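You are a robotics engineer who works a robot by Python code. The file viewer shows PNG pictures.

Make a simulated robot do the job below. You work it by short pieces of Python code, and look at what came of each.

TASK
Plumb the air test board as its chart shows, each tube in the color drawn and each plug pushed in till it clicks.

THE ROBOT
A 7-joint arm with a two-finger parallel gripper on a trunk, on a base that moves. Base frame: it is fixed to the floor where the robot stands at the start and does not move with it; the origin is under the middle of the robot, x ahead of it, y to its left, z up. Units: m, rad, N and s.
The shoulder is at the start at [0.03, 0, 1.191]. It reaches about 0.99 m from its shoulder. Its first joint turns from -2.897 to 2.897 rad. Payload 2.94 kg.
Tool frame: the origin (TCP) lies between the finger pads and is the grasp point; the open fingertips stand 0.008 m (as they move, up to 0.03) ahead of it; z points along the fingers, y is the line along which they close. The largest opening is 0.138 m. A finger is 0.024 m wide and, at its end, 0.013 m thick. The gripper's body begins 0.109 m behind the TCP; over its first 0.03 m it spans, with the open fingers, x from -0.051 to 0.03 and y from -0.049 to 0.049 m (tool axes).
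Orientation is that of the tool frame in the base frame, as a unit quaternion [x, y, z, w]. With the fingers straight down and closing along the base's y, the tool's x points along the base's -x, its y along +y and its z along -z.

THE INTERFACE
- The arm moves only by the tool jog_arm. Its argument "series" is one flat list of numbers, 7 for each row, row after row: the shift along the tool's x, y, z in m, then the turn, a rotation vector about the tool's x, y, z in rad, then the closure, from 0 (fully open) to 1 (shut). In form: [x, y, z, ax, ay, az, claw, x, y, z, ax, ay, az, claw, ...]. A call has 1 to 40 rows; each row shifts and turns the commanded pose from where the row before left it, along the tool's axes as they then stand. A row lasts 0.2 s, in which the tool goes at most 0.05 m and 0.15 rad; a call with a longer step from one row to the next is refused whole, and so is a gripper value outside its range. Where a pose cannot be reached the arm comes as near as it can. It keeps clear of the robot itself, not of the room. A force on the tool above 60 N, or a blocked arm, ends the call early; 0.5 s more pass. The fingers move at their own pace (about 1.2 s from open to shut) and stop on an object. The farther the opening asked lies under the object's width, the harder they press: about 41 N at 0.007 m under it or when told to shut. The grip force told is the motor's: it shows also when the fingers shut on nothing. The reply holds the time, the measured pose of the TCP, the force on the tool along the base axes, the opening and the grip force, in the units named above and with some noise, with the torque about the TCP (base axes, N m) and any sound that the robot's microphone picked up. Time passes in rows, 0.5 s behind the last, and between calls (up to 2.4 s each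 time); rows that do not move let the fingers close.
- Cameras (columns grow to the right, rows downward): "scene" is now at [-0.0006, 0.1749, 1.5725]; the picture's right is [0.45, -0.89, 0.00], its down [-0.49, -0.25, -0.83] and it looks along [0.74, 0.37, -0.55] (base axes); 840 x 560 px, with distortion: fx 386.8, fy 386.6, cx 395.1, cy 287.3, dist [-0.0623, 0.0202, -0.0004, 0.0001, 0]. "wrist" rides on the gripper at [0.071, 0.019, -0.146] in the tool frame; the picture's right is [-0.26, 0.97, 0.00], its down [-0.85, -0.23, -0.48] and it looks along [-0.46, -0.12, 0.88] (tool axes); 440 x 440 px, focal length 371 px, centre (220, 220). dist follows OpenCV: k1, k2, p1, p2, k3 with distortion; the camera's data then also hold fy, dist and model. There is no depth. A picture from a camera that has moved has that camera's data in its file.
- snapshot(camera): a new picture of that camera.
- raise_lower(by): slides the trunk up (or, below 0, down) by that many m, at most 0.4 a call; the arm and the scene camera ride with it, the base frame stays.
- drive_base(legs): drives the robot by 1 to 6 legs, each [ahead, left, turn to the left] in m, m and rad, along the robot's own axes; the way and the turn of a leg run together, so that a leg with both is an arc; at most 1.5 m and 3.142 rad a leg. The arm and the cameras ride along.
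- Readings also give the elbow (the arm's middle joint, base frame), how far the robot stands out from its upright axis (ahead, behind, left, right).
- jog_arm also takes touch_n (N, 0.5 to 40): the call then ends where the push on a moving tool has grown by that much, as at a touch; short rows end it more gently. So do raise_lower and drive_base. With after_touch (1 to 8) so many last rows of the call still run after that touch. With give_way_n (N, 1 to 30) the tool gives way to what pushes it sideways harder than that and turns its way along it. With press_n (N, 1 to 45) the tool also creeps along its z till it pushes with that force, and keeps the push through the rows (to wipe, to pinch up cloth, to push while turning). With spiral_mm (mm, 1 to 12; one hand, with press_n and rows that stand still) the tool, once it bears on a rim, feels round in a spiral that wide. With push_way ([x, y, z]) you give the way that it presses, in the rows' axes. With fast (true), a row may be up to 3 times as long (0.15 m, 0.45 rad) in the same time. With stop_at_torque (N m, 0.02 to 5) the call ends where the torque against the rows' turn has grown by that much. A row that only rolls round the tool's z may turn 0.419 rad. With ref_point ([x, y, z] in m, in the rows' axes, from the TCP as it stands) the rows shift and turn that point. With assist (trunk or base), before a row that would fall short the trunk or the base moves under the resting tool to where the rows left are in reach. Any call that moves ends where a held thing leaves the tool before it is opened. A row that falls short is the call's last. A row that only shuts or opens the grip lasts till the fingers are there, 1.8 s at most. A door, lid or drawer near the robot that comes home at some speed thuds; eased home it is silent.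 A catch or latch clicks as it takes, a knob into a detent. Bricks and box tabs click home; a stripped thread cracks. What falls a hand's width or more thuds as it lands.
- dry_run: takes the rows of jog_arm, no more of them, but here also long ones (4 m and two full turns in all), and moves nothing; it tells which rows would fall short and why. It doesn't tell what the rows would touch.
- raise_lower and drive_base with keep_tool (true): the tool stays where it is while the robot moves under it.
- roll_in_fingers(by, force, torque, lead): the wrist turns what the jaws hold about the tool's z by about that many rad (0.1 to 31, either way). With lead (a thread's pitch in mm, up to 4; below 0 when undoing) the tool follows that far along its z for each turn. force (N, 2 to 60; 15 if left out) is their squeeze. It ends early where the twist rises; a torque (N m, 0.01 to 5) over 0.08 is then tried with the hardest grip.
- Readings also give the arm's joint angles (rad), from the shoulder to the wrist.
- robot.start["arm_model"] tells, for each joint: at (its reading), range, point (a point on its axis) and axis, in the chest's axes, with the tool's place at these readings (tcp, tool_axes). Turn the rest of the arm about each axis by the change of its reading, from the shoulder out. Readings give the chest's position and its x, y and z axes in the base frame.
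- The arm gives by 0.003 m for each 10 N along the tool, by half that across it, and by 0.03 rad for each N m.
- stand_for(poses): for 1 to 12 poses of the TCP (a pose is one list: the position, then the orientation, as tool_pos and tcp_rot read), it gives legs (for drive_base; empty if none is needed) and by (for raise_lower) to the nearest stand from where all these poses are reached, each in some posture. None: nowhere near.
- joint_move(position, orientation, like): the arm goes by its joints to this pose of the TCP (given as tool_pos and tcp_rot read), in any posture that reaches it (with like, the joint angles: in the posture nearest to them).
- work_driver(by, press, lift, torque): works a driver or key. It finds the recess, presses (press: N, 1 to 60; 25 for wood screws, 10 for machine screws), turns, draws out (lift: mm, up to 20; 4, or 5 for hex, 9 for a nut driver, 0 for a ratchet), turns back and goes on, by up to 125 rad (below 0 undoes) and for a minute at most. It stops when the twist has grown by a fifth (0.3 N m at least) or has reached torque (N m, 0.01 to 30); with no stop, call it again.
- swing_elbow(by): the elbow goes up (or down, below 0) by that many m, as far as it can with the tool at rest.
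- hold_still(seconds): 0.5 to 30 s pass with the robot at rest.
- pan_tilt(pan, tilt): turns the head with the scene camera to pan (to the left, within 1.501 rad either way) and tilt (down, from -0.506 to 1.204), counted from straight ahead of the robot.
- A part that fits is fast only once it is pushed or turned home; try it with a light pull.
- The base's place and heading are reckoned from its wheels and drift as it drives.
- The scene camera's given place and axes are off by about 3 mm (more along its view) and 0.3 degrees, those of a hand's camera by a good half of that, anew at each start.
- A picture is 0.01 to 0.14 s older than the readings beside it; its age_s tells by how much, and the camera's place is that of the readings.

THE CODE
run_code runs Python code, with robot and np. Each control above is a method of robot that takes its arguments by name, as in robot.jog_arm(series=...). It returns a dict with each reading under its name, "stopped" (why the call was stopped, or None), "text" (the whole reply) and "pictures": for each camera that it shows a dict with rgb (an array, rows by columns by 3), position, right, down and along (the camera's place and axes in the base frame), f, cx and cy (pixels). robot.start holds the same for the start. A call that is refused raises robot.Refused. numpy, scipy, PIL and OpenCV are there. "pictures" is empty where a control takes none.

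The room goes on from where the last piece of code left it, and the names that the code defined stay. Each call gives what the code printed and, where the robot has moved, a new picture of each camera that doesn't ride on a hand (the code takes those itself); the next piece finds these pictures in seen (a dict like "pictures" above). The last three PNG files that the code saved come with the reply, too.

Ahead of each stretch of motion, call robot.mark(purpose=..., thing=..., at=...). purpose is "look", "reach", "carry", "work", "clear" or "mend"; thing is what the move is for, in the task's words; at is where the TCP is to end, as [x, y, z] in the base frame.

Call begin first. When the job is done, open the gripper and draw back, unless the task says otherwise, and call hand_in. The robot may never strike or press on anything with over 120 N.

Request:
begin()

```text
The code runs in /workdir/runs/start0.
time: 0.0
tool_pos: [0.2334, 0.2635, 1.4583]
tcp_rot: [0.0, 1.0, -0.001, 0.0]
ft_force: [0.4, 0.1, 0.4]
moment: [-0.02, 0.01, 0.01]
finger_gap: 0.1381
finger_force: 0.1
joint angles: [-0.969, -0.007, -0.054, 1.14, 0.0, 2.007, 0.915]
elbow: [0.0525, 0.0258, 1.5542]
trunk travel left (down, up): [-0.412, 0.042]
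robot x, y, heading: [-0.0016, -0.0021, 0.002]
stands out: [0.285, 0.283, 0.358, 0.283]
chest position: [-0.0004, 0.0009, 1.1912]
chest axes: [[1.0, 0.0, 0.0], [0.0, 1.0, 0.0], [0.0, 0.0, 1.0]]
head pan, tilt: [0.466, 0.586]
at 0 s; pictures: scene
```

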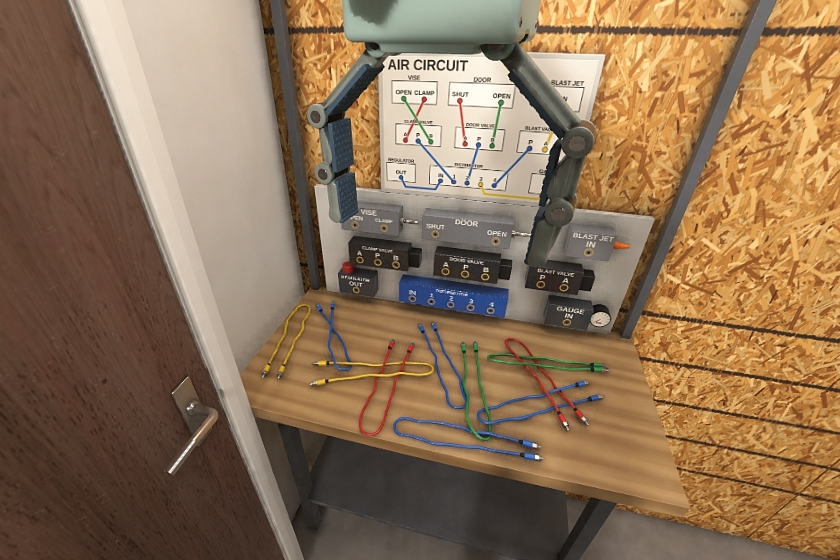

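```python
import numpy as np, cv2, json
from PIL import Image
print({k:(v if k not in('pictures',) else None) for k,v in robot.start.items()})
s=robot.snapshot(camera='scene'); w=robot.snapshot(camera='wrist')
print(s.keys())
for r in (s,w):
    for k,p in r['pictures'].items():
        print(k,{a:b for a,b in p.items() if a!='rgb'})
Image.fromarray(s['pictures']['scene']['rgb']).resize((1680,1120),Image.LANCZOS).save('a.png')
Image.fromarray(w['pictures']['wrist']['rgb']).resize((880,880),Image.LANCZOS).save('b.png')
```

```text
{'stopped': None, 'text': 'time: 0.0\ntool_pos: [0.2334, 0.2635, 1.4583]\ntcp_rot: [0.0, 1.0, -0.001, 0.0]\nft_force: [0.4, 0.1, 0.4]\nmoment: [-0.02, 0.01, 0.01]\nfinger_gap: 0.1381\nfinger_force: 0.1\njoint angles: [-0.969, -0.007, -0.054, 1.14, 0.0, 2.007, 0.915]\nelbow: [0.0525, 0.0258, 1.5542]\ntrunk travel left (down, up): [-0.412, 0.042]\nrobot x, y, heading: [-0.0016, -0.0021, 0.002]\nstands out: [0.285, 0.283, 0.358, 0.283]\nchest position: [-0.0004, 0.0009, 1.1912]\nchest axes: [[1.0, 0.0, 0.0], [0.0, 1.0, 0.0], [0.0, 0.0, 1.0]]\nhead pan, tilt: [0.466, 0.586]', 'time': 0.0, 'tool_pos': [0.2334, 0.2635, 1.4583], 'tcp_rot': [0.0, 1.0, -0.001, 0.0], 'ft_force': [0.4, 0.1, 0.4], 'moment': [-0.02, 0.01, 0.01], 'finger_gap': 0.1381, 'finger_force': 0.1, 'joint angles': [-0.969, -0.007, -0.054, 1.14, 0.0, 2.007, 0.915], 'elbow': [0.0525, 0.0258, 1.5542], 'trunk travel left (down, up)': [-0.412, 0.042], 'robot x, y, heading': [-0.0016, -0.0021, 0.002], 'stands out': [0.285, 0.283, 0.358, 0.283], 'chest position': [-0.0004, 0.0009, 1.1912], 'chest axes': [[1.0, 0.0, 0.0], [0.0, 1.0, 0.0], [0.0, 0.0, 1.0]], 'head pan, tilt': [0.466, 0.586], 'pictures': None, 'arm_model': {'at': [-0.96936, -0.00646, -0.05463, 1.13953, -0.0007, 2.00783, 0.91385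], 'range': [[-2.86234, 2.86234], [-1.46608, 2.05949], [-2.56563, 2.56563], [0.03491, 2.56563], [-2.86234, 2.86234], [-2.00713, 2.00713], [-3.00197, 3.00197]], 'point': [[0.03, 0.0, -0.14], [0.03, 0.0, 0.0], [0.0296, -0.0006, 0.108], [0.0496, 0.0252, 0.3602], [0.1026, 0.0941, 0.4387], [0.2341, 0.2649, 0.5395], [0.2342, 0.2649, 0.4695]], 'axis': [[0.0, 0.0, -1.0], [-0.8246, 0.5658, 0.0], [-0.0037, -0.0053, 1.0], [-0.7924, 0.61, 0.0004], [0.5526, 0.7176, 0.4238], [-0.7922, 0.6102, -0.0003], [0.0005, 0.0003, -1.0]], 'slides': [False, False, False, False, False, False, False], 'tcp': [0.2343, 0.2649, 0.2675], 'tool_axes': [[-1.0, -0.0005, -0.0005], [-0.0005, 1.0, 0.0003], [0.0005, 0.0003, -1.0]]}}
dict_keys(['stopped', 'text', 'taken', 'pictures'])
scene {'position': array([-6.0000e-04,  1.7490e-01,  1.5725e+00]), 'right': array([ 0.4496, -0.8933,  0.    ]), 'down': array([-0.4938, -0.2485, -0.8333]), 'along': array([ 0.7444,  0.3746, -0.5528]), 'f': 386.8, 'cx': 395.1, 'cy': 287.3, 'fy': 386.6, 'dist': array([-0.0623,  0.0202, -0.0004,  0.0001,  0.    ]), 'model': 'radial', 'age_s': 0.024}
wrist {'position': array([0.1616, 0.2838, 1.603 ]), 'right': array([0.2609, 0.9654, 0.0012]), 'down': array([ 0.8482, -0.2298,  0.4772]), 'along': array([ 0.4609, -0.1235, -0.8788]), 'f': 371.4, 'cx': 220.0, 'cy': 220.0, 'age_s': 0.02}
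at 0 s; pictures: a.png, b.png
```

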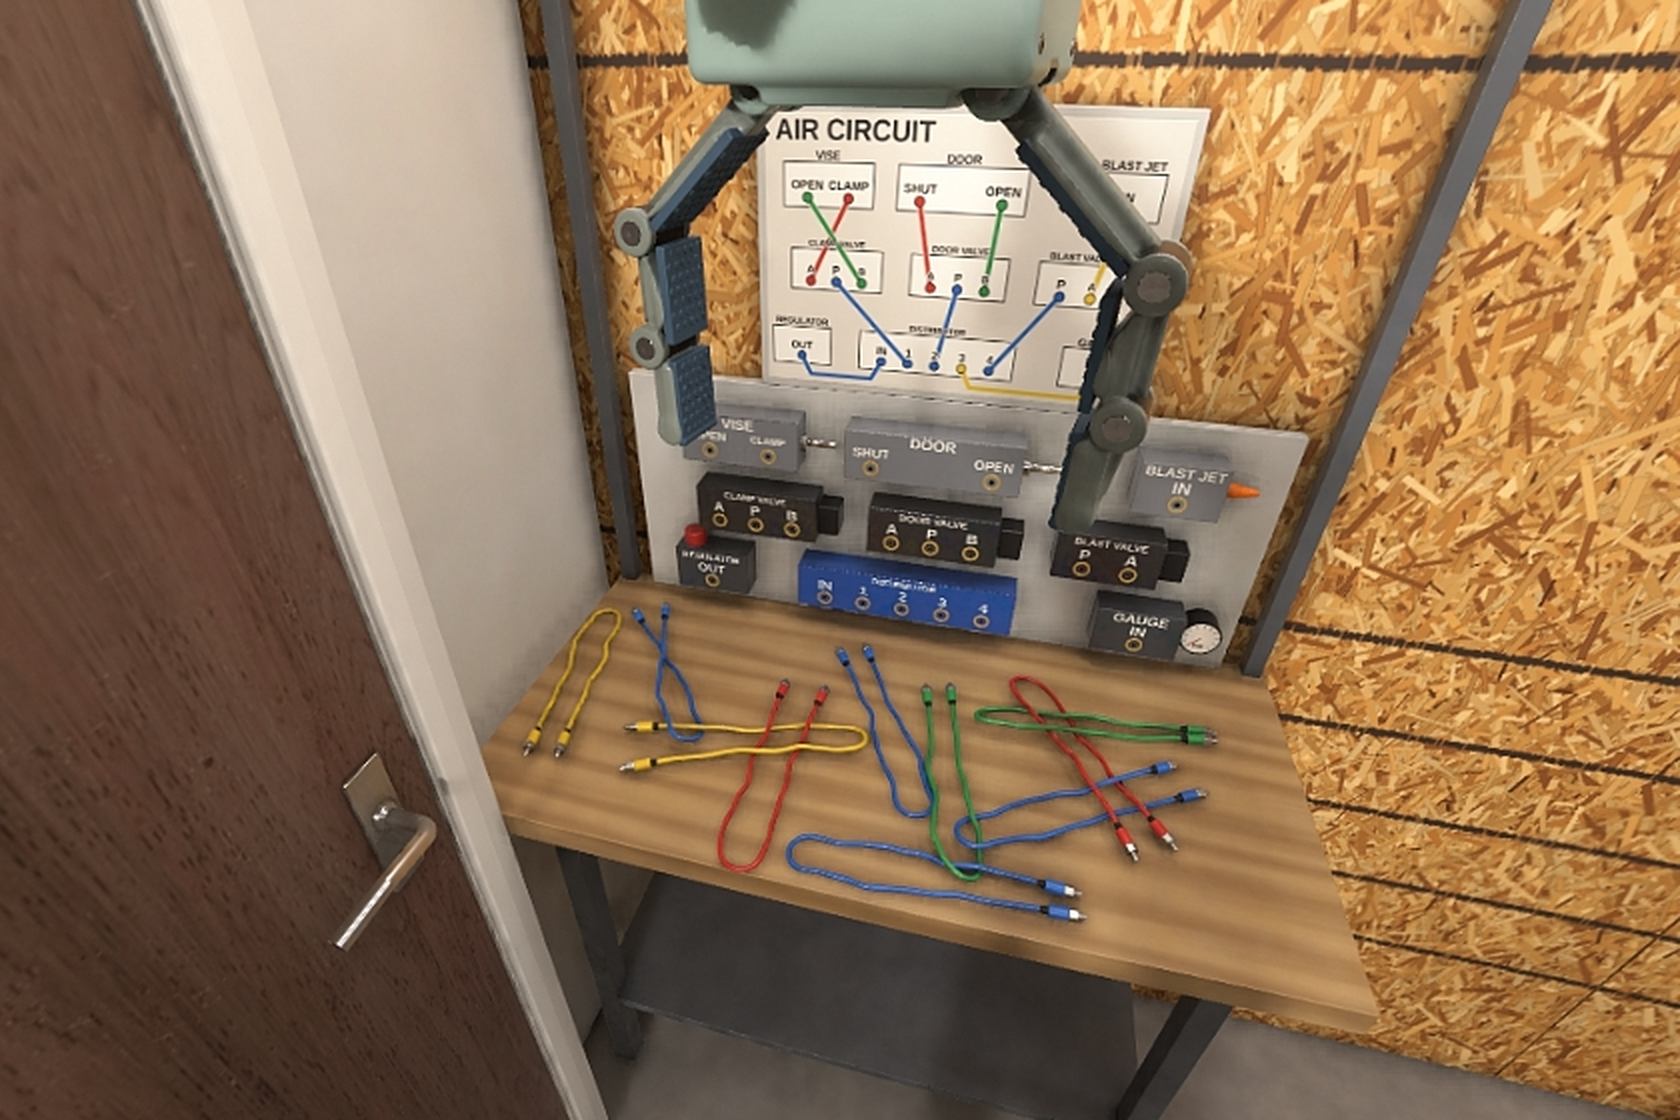

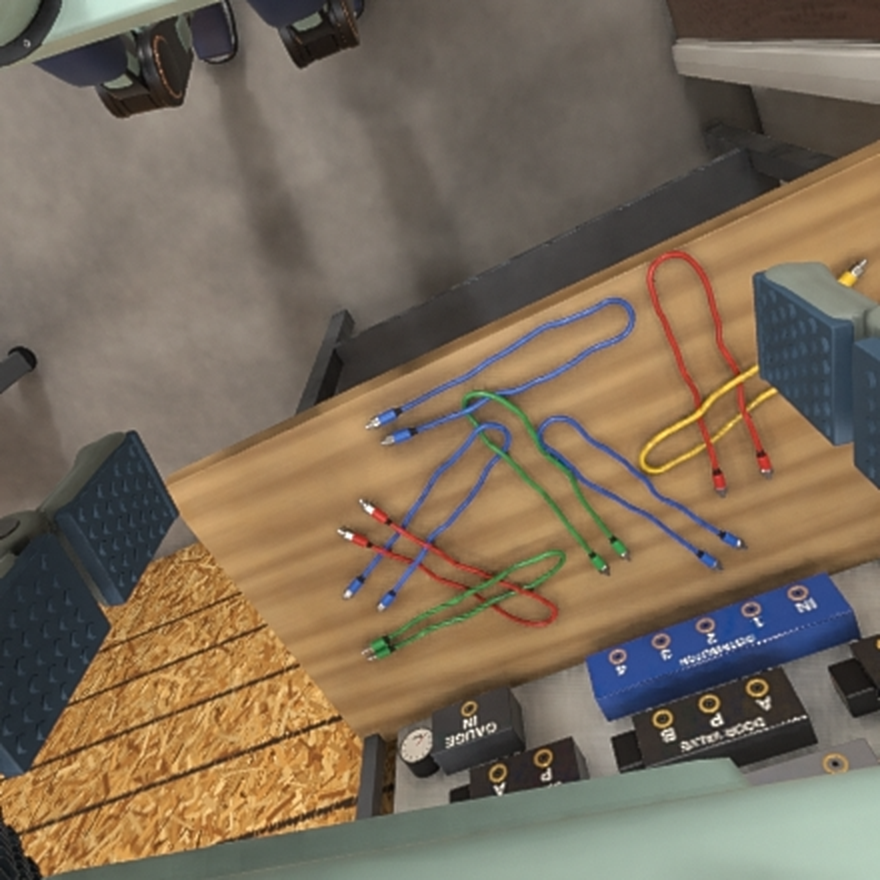

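```python
from scipy.spatial.transform import Rotation as Rot
from scipy.optimize import least_squares
S0=s['pictures']['scene']; W0=w['pictures']['wrist']
def KD(p):
    K=np.array([[p['f'],0,p['cx']],[0,p.get('fy',p['f']),p['cy']],[0,0,1.]])
    return K,np.array(p.get('dist',np.zeros(5)),float)
def RC(p): return np.array([p['right'],p['down'],p['along']],float)
def ray(p,uv):
    K,D=KD(p)
    x=cv2.undistortPointsIter(np.array([[uv]],float),K,D,None,None,(3,50,1e-10))[0,0]
    d=RC(p).T@np.array([x[0],x[1],1.]); return np.array(p['position'],float),d/np.linalg.norm(d)
def proj(p,X):
    K,D=KD(p); X=np.atleast_2d(X).astype(float)
    c=(X-p['position'])@RC(p).T
    return cv2.projectPoints(c,np.zeros(3),np.zeros(3),K,D)[0][:,0]
def onplane(p,uv,p0,n=(0,0,1)):
    o,d=ray(p,uv); n=np.array(n,float)
    if np.isscalar(p0): p0=np.array([0,0,p0])
    return o+d*((p0-o)@n)/(d@n)
def tri(obs):
    A=np.zeros((3,3));b=np.zeros(3);rs=[]
    for p,uv in obs:
        o,d=ray(p,uv);M=np.eye(3)-np.outer(d,d);A+=M;b+=M@o;rs.append((o,M))
    X=np.linalg.solve(A,b)
    return X,[float(np.linalg.norm(M@(X-o))) for o,M in rs]
def crop(p,box,k,name=None,grid=20,pts=None):
    x0,y0,x1,y1=[int(v) for v in box]
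    im=Image.fromarray(p['rgb']).crop((x0,y0,x1,y1)).resize(((x1-x0)*k,(y1-y0)*k),Image.BICUBIC)
    a=np.array(im)
    if grid:
        for x in range((x0//grid+1)*grid,x1,grid):
            X=int((x-x0+.5)*k); cv2.line(a,(X,0),(X,8),(0,255,255),1); cv2.putText(a,str(x),(X-12,20),0,.4,(0,255,255),1)
        for y in range((y0//grid+1)*grid,y1,grid):
            Y=int((y-y0+.5)*k); cv2.line(a,(0,Y),(8,Y),(0,255,255),1); cv2.putText(a,str(y),(10,Y+4),0,.4,(0,255,255),1)
    if pts is not None:
        for u,v in pts:
            cv2.drawMarker(a,(int((u-x0+.5)*k),int((v-y0+.5)*k)),(255,0,255),cv2.MARKER_CROSS,9,1)
    if name: Image.fromarray(a).save(name)
    return a
np.set_printoptions(precision=4,suppress=True,linewidth=160)
crop(S0,(300,170,670,350),4,'a.png')
crop(S0,(235,285,635,475),4,'b.png')
crop(W0,(150,110,440,420),4,'c.png')
```

```text
at 0 s; pictures: a.png, b.png, c.png
```

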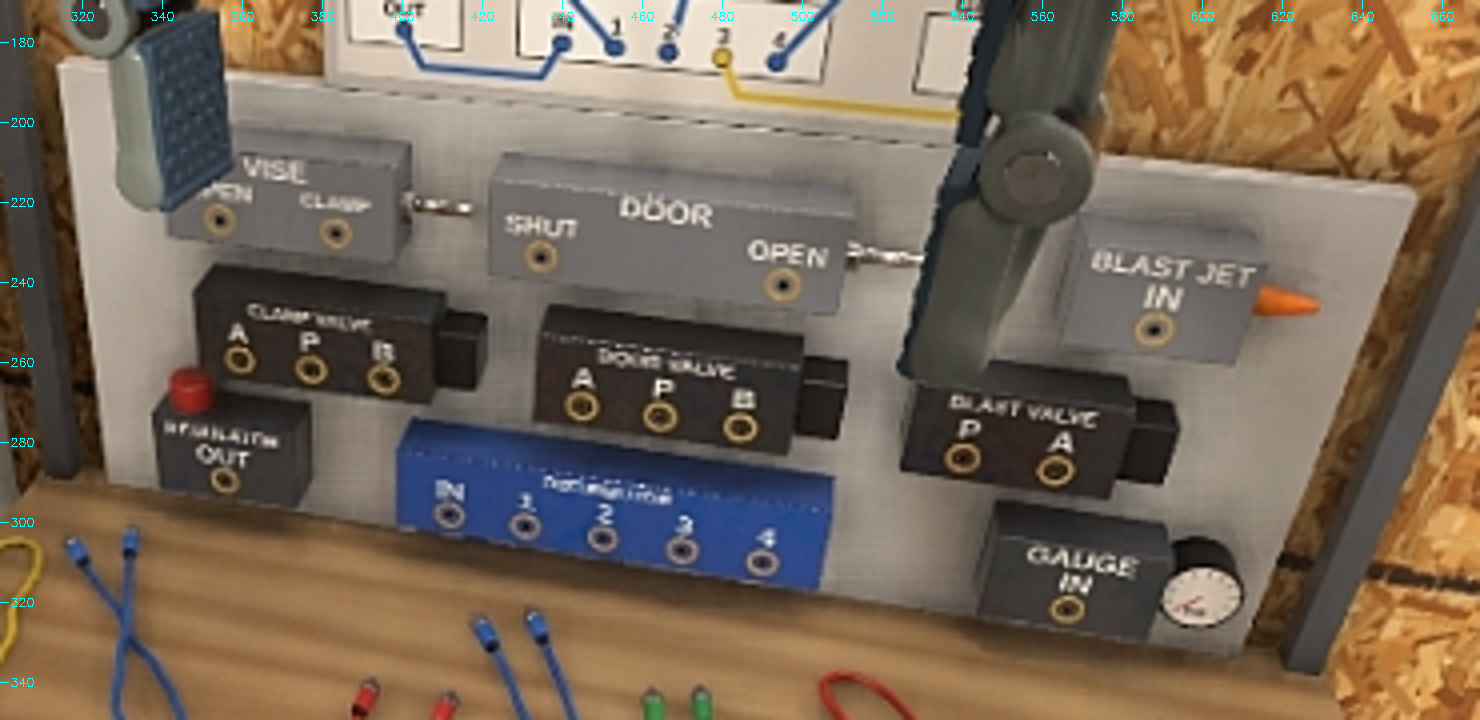

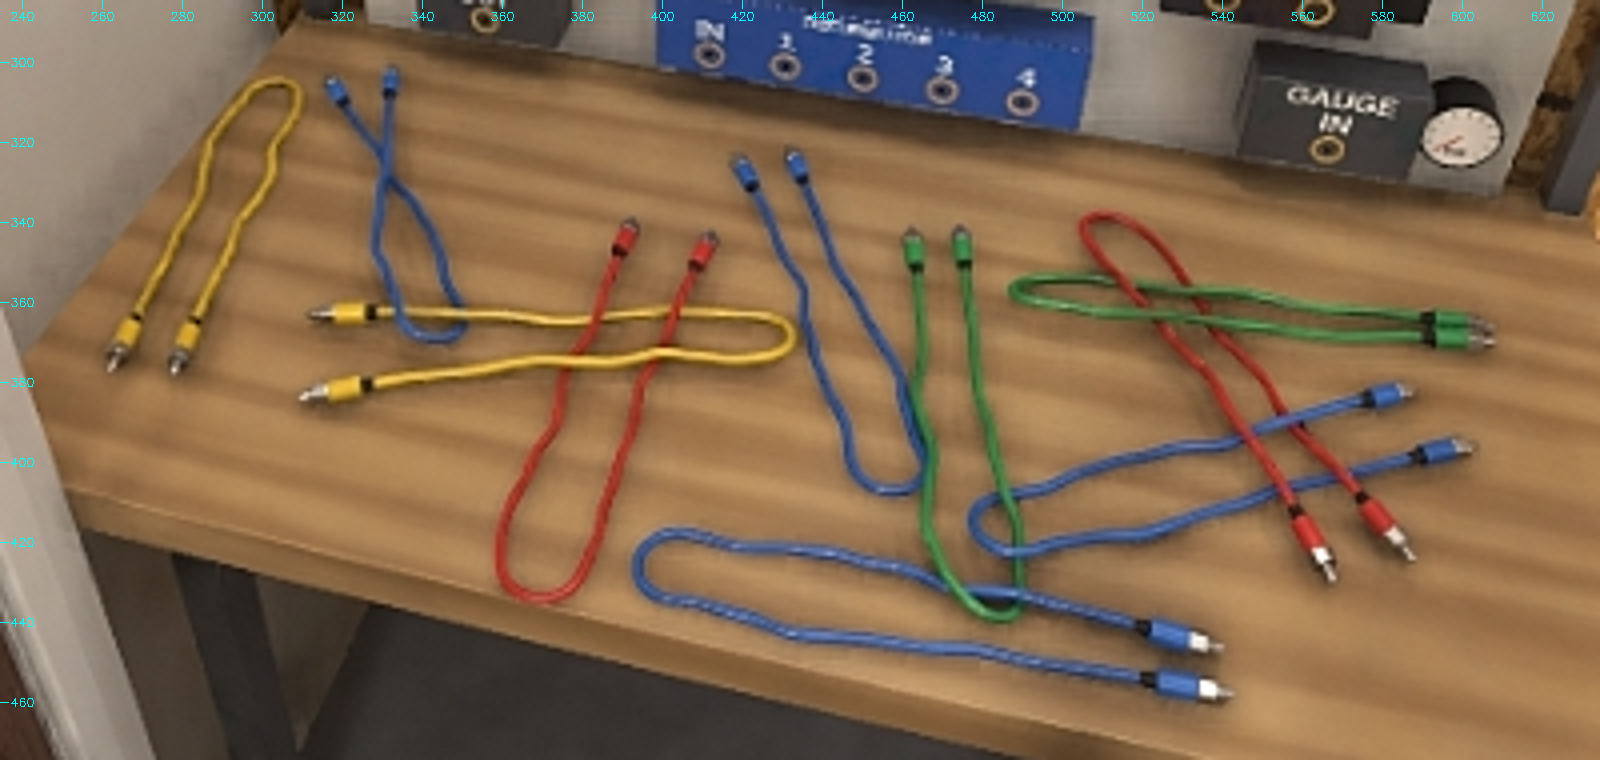

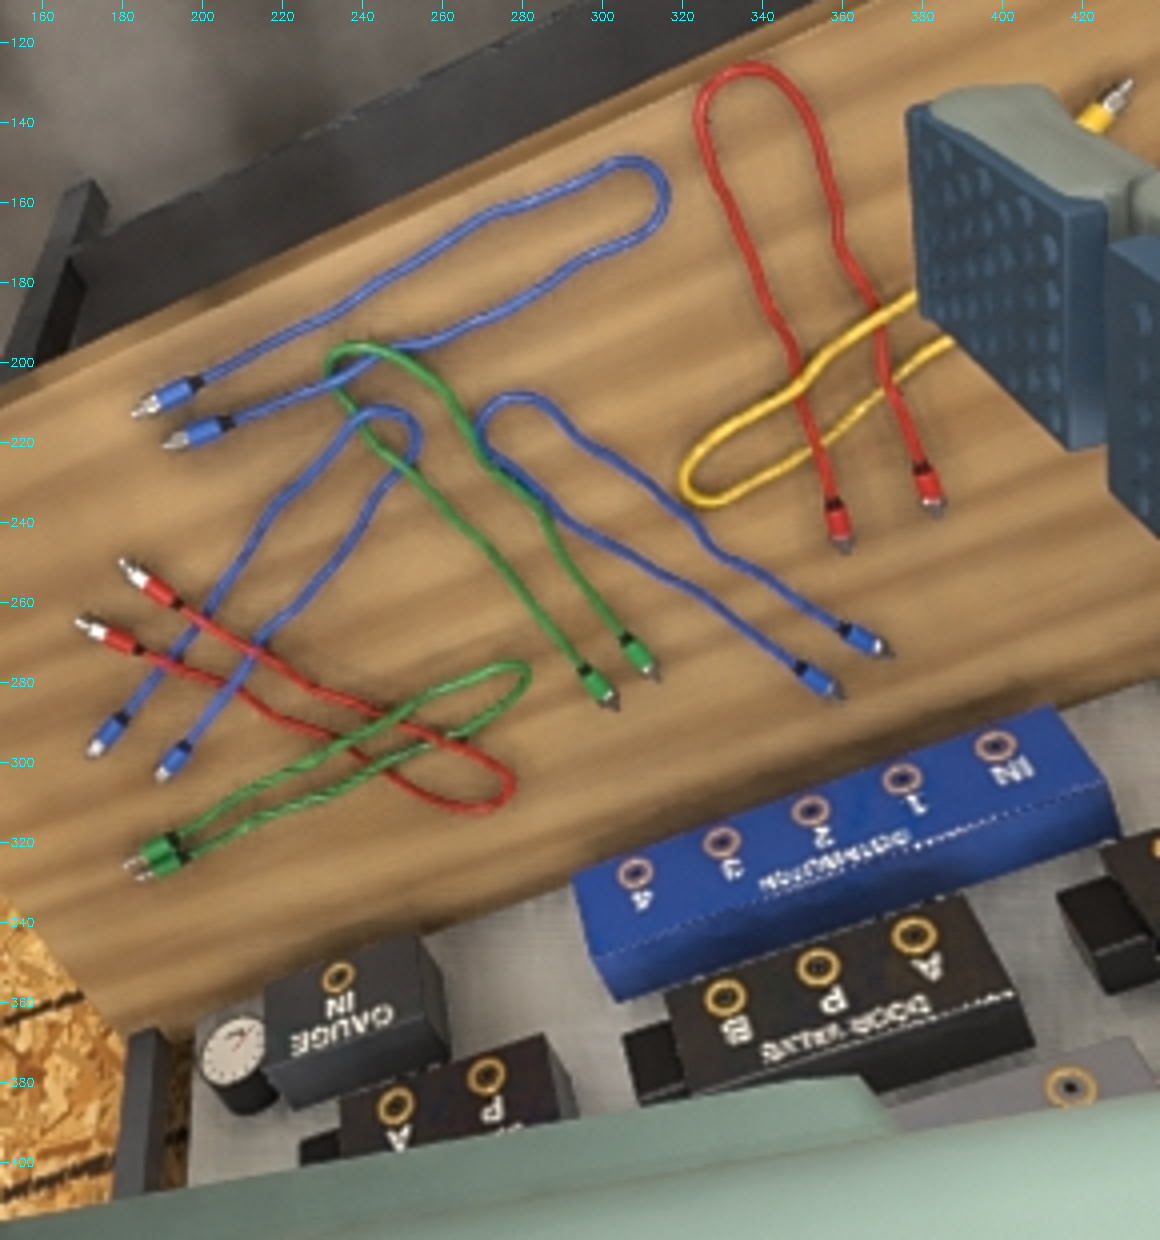

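```python
def cs(x,y,box,k): return (box[0]+x/k-.5, box[1]+y/k-.5)
A=(300,170);B=(235,285);C=(150,110)
portpx={'VO':(220,221),'VC':(336,233),'DS':(541,257),'DO':(783,286),'JI':(1155,330),
'CA':(239,360),'CP':(311,370),'CB':(384,379),'DA':(582,406),'DP':(660,416),'DB':(740,427),'BP':(963,458),'BA':(1056,470),
'RO':(225,480),'IN':(450,514),'D1':(526,526),'D2':(603,538),'D3':(682,550),'D4':(762,562),'GI':(1067,609)}
wp={'IN':(996,746),'D1':(902,778),'D2':(811,810),'D3':(722,842),'D4':(636,873),'GI':(338,976),'DA':(914,936),'DP':(818,967),'DB':(725,998),'BP':(487,1076),'BA':(396,1106),'DS':(1071,1087)}
for k in wp:
    print(k,*tri([(S0,cs(*portpx[k],A,4)),(W0,cs(*wp[k],C,4))]))
pl={'b1':((1147,681),(196,383)),'b2':((1143,628),(226,424)),'r1':((1297,514),(177,603)),'r2':((1361,498),(139,650)),'b3':((1418,458),(122,719)),'b4':((1369,400),(184,748)),
'g1':((917,267),(627,639)),'g2':((964,264),(587,671)),'b5':((752,187),(846,630)),'b6':((803,179),(802,668)),'r3':((620,250),(922,468)),'r4':((696,266),(835,505))}
for k,(a,b) in pl.items(): print(k,*tri([(S0,cs(*a,B,4)),(W0,cs(*b,C,4))]))
```

```text
IN [0.7721 0.5165 0.9779] [0.002944711471015852, 0.0029447114710160626]
D1 [0.7819 0.466  0.9778] [0.0030846343897655455, 0.0030846343897655004]
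D2 [0.793 0.416 0.977] [0.002981050065478739, 0.0029810500654784957]
D3 [0.8046 0.3657 0.9761] [0.0027908936117392903, 0.0027908936117391177]
D4 [0.816  0.3155 0.9756] [0.002638862141109836, 0.0026388621411097424]
GI [0.8499 0.1315 0.9777] [0.002554875217159403, 0.0025548752171596022]
DA [0.7954 0.438  1.0706] [0.002377926136920912, 0.0023779261369209653]
DP [0.8022 0.3893 1.0729] [0.0023289094268990015, 0.0023289094268990874]
DB [0.8134 0.3416 1.0719] [0.0022474361579155238, 0.0022474361579154023]
BP [0.8421 0.2121 1.0702] [0.0023393931121637175, 0.0023393931121636694]
BA [0.8521 0.16   1.0709] [0.002558305134478038, 0.0025583051344778896]
DS [0.7902 0.4695 1.1687] [0.002435654228496851, 0.0024356542284967747]
b1 [0.4735 0.154  0.9256] [0.0014875567750779692, 0.0014875567750779165]
b2 [0.4996 0.1621 0.927 ] [0.0018598565522924809, 0.0018598565522923972]
r1 [0.5979 0.1055 0.9303] [0.002301777722726687, 0.002301777722726631]
r2 [0.6207 0.0769 0.9328] [0.001915159581887252, 0.001915159581887266]
b3 [0.6702 0.0502 0.9247] [0.0015479075933647994, 0.0015479075933648343]
b4 [0.6972 0.0795 0.9289] [0.0019869178482415893, 0.001986917848241723]
g1 [0.6871 0.3392 0.93  ] [0.0031454959896099325, 0.0031454959896099555]
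g2 [0.7041 0.3145 0.9286] [0.0027313288622402188, 0.0027313288622402977]
b5 [0.7133 0.4581 0.9288] [0.002557844855654927, 0.002557844855655062]
b6 [0.7304 0.4306 0.9328] [0.0031415216981342483, 0.003141521698134398]
r3 [0.6116 0.5012 0.9399] [0.002887542312621053, 0.0028875423126211138]
r4 [0.6295 0.4589 0.9295] [0.0028385583432133715, 0.0028385583432136824]
at 0 s; pictures: none, as the robot has not moved
```

```python
zt=0.935
for n,uv in {'FL':(250,405),'FR':(688,507),'BL':(308,290),'BR':(632,338),'L1':(241,374),'Fmid':(440,450)}.items(): print(n,onplane(S0,uv,zt))
for n,uv in {'FR':(84,241),'F':(439,71),'BR':(180,367),'doorframe_floor1':(338,22),'doorframe_floor2':(340,35),'df3':(439,52),'d4':(333,0),'leg':(355,65)}.items(): print('W',n,onplane(W0,uv,zt),onplane(W0,uv,0.0))
for n,uv in {'frame low':(305,558),'wall floor':(292,525),'leg':(312,528),'door low':(280,558)}.items(): print('S',n,onplane(S0,uv,0.0))
print('handle rays',ray(S0,(205,412)),ray(S0,(170,472)))
for z in (0.95,1.0,1.05): print(onplane(S0,(205,412),z),onplane(S0,(170,472),z))
for uv in [(60,0),(170,280),(278,558),(85,0),(240,380),(262,0),(305,290)]:
    o,d=ray(S0,uv); print(uv,np.arctan2(d[1],d[0]))
```

```text
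FL [0.3305 0.6767 0.935 ]
FR [ 0.4903 -0.1165  0.935 ]
BL [0.729  0.8307 0.935 ]
BR [ 0.9198 -0.0344  0.935 ]
L1 [0.3866 0.7578 0.935 ]
Fmid [0.4116 0.29   0.935 ]
W FR [ 0.4856 -0.1003  0.935 ] [ 0.939  -0.6378  0.    ]
W F [0.333  0.6198 0.935 ] [0.573  1.0901 0.    ]
W BR [ 0.9056 -0.0245  0.935 ] [ 1.9469 -0.4559 -0.    ]
W doorframe_floor1 [0.2156 0.4641 0.935 ] [0.2912 0.7164 0.    ]
W doorframe_floor2 [0.235  0.4651 0.935 ] [0.3378 0.7188 0.    ]
W df3 [0.3027 0.6195 0.935 ] [0.5002 1.0893 0.    ]
W d4 [0.1834 0.46   0.935 ] [0.2138 0.7067 0.    ]
W leg [0.2867 0.4842 0.935 ] [0.4617 0.7648 0.    ]
S frame low [0.3806 0.733  0.    ]
S wall floor [ 0.4509  0.8486 -0.    ]
S leg [0.4777 0.7731 0.    ]
S door low [0.3385 0.8137 0.    ]
handle rays (array([-0.0006,  0.1749,  1.5725]), array([ 0.3055,  0.6353, -0.7093])) (array([-0.0006,  0.1749,  1.5725]), array([ 0.1823,  0.6226, -0.761 ]))
[0.2675 0.7324 0.95  ] [0.1485 0.6842 0.95  ]
[0.2459 0.6876 1.    ] [0.1366 0.6433 1.    ]
[0.2244 0.6428 1.05  ] [0.1246 0.6024 1.05  ]
(60, 0) 1.0899384787837472
(170, 280) 1.079277279038463
(278, 558) 1.0910923647014075
(85, 0) 1.0533835220024397
(240, 380) 0.9929013529255096
(262, 0) 0.7421068603312412
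(305, 290) 0.740917550498271
at 0 s; pictures: none, as the robot has not moved
```

```python
psi=0.212
U=np.array([np.cos(psi),np.sin(psi),0]);Lf=np.array([-np.sin(psi),np.cos(psi),0]);Z=np.array([0,0,1.])
goal=0.10*U+0.22*Lf
d=Rot.from_rotvec([0,0,-psi/2]).apply(goal-np.array([-0.0016,-0.0021,0]))
tcp_end=goal+Rot.from_rotvec([0,0,psi]).apply([0.2334,0.2635,1.4583])
robot.mark(purpose='reach',thing='air test board and tubes',at=[float(v) for v in tcp_end])
r=robot.drive_base(legs=[[float(d[0]),float(d[1]),psi-0.002]])
print(r['text'])
robot.mark(purpose='look',thing='chart and tubes',at=[float(v) for v in r['tool_pos']])
r=robot.pan_tilt(pan=-0.17,tilt=0.66)
print(r['text'])
S1=robot.snapshot(camera='scene')['pictures']['scene'];W1=robot.snapshot(camera='wrist')['pictures']['wrist']
crop(S1,(0,0,840,560),2,'a.png',grid=50);crop(W1,(0,0,440,440),2,'b.png',grid=50)
```

```text
time: 2.7
tool_pos: [0.2286, 0.5353, 1.4595]
tcp_rot: [-0.099, 0.995, 0.0, 0.0]
ft_force: [0.2, -1.1, 0.2]
moment: [0.04, 0.0, 0.01]
finger_gap: 0.1381
finger_force: 0.1
joint angles: [-0.969, -0.007, -0.054, 1.14, -0.002, 2.009, 0.915]
elbow: [0.0963, 0.2641, 1.5493]
trunk travel left (down, up): [-0.412, 0.042]
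robot x, y, heading: [0.0503, 0.2281, 0.198]
stands out: [0.285, 0.283, 0.358, 0.283]
chest position: [0.0505, 0.23, 1.1927]
chest axes: [[0.9805, 0.1964, 0.0], [-0.1964, 0.9805, 0.0003], [0.0001, -0.0003, 1.0]]
head pan, tilt: [0.466, 0.586]
time: 3.8
tool_pos: [0.2299, 0.536, 1.4599]
tcp_rot: [-0.099, 0.995, 0.0, 0.0]
ft_force: [0.3, 0.5, -0.2]
moment: [0.01, -0.03, -0.01]
finger_gap: 0.1381
finger_force: 0.1
joint angles: [-0.969, -0.007, -0.054, 1.14, 0.0, 2.007, 0.915]
elbow: [0.0963, 0.2641, 1.5493]
trunk travel left (down, up): [-0.412, 0.042]
robot x, y, heading: [0.0504, 0.2284, 0.198]
stands out: [0.285, 0.283, 0.358, 0.283]
chest position: [0.051, 0.2301, 1.1912]
chest axes: [[0.9805, 0.1965, 0.0], [-0.1965, 0.9805, 0.0], [0.0, 0.0, 1.0]]
head pan, tilt: [0.408, 0.593]
cut short: leg 1
at 4 s; pictures: scene, a.png, b.png
```

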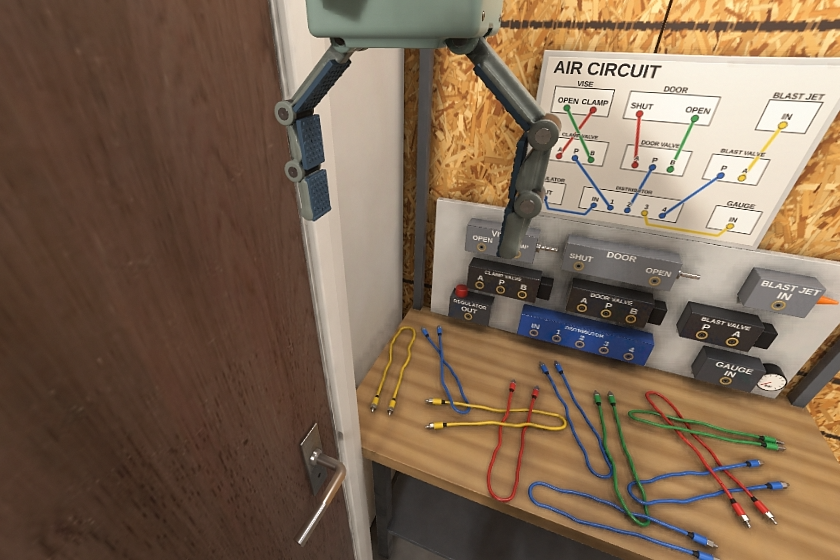

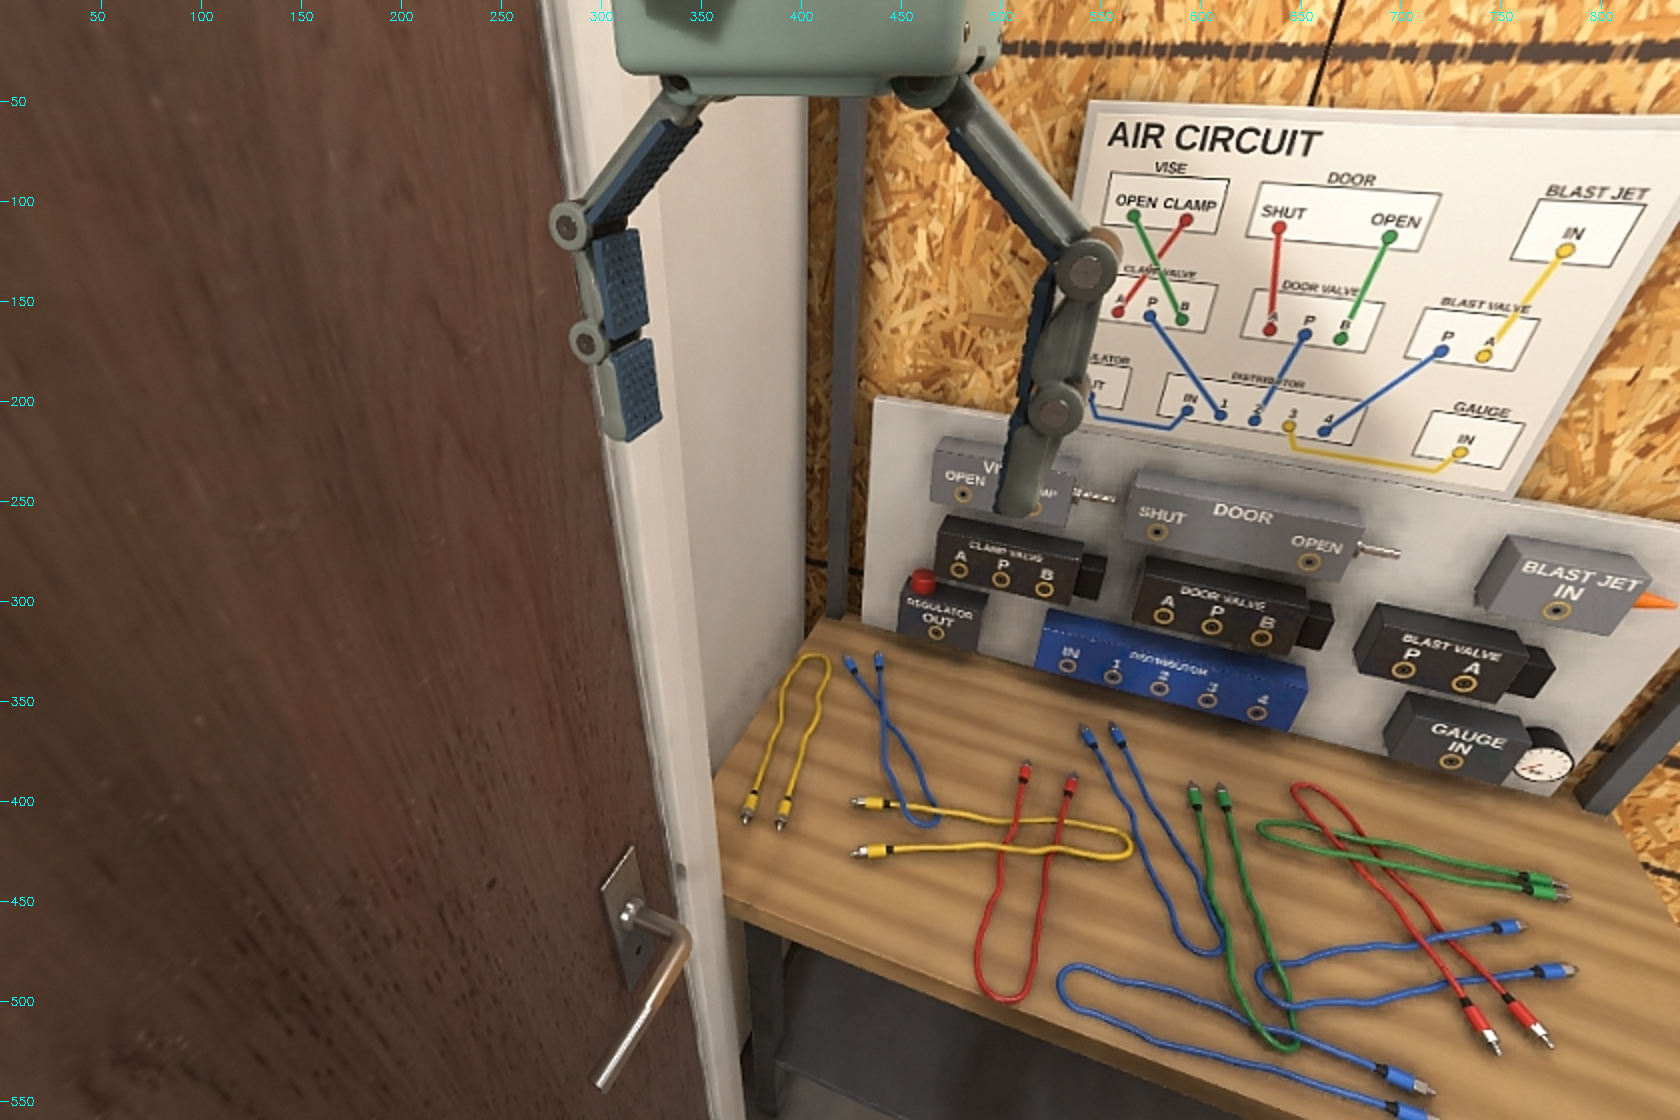

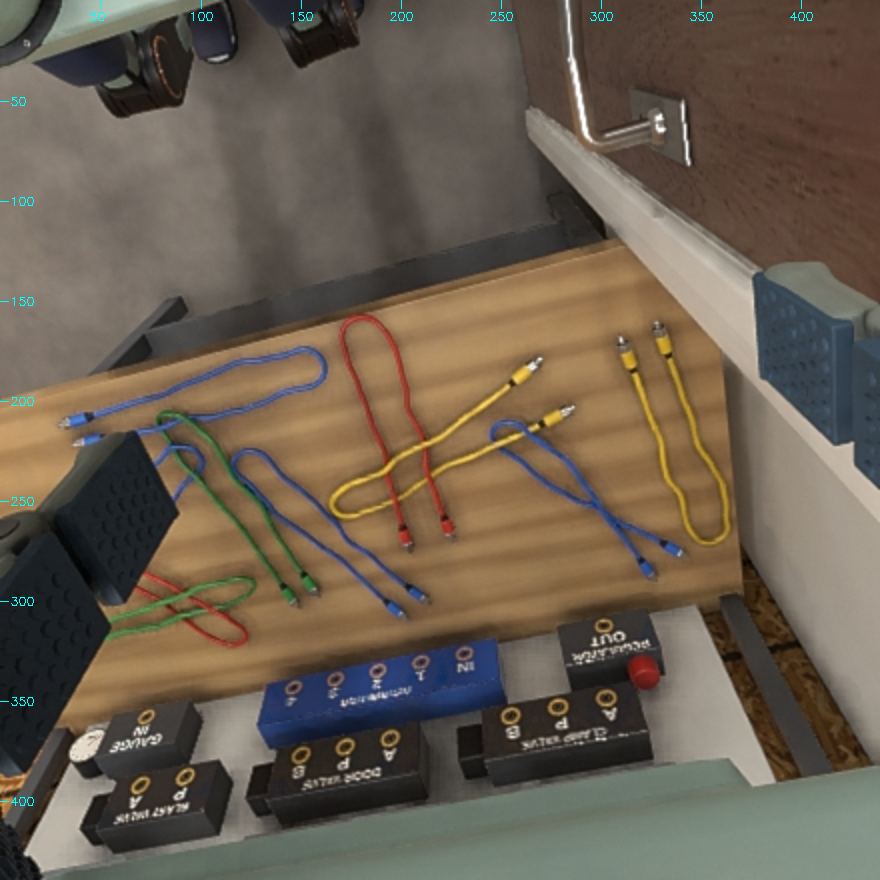

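```python
import time
t0=time.time()
ws=[robot.snapshot(camera='wrist') for i in range(6)]
print(time.time()-t0); print(ws[0]['text'], ws[0]['taken'])
for x in ws:
    p=x['pictures']['wrist'];print(p['position'],p['along'],p['right'],p['age_s'])
def snap(cam,n=4):
    ps=[robot.snapshot(camera=cam)['pictures'][cam] for i in range(n)]
    p=dict(ps[-1]); p['rgb']=np.mean([q['rgb'] for q in ps],0).round().astype(np.uint8)
    p['position']=np.mean([q['position'] for q in ps],0)
    R=Rot.from_matrix([RC(q) for q in ps]).mean().as_matrix()
    p['right'],p['down'],p['along']=R
    return p
S1=snap('scene');W1=snap('wrist')
crop(S1,(440,220,820,400),4,'a.png');crop(W1,(30,290,350,420),5,'b.png');crop(W1,(130,140,380,320),6,'c.png')
```

```text
3.1281516551971436
taken 
[0.1554 0.5392 1.6061] [ 0.4759 -0.031  -0.879 ] [0.0666 0.9978 0.0008] 0.032
[0.1554 0.5392 1.6061] [ 0.4759 -0.031  -0.879 ] [0.0666 0.9978 0.0008] 0.032
[0.1554 0.5392 1.6061] [ 0.4759 -0.031  -0.879 ] [0.0666 0.9978 0.0008] 0.032
[0.1554 0.5392 1.6061] [ 0.4759 -0.031  -0.879 ] [0.0666 0.9978 0.0008] 0.032
[0.1554 0.5392 1.6061] [ 0.4759 -0.031  -0.879 ] [0.0666 0.9978 0.0008] 0.032
[0.1554 0.5392 1.6061] [ 0.4759 -0.031  -0.879 ] [0.0666 0.9978 0.0008] 0.032
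at 4 s; pictures: a.png, b.png, c.png
```

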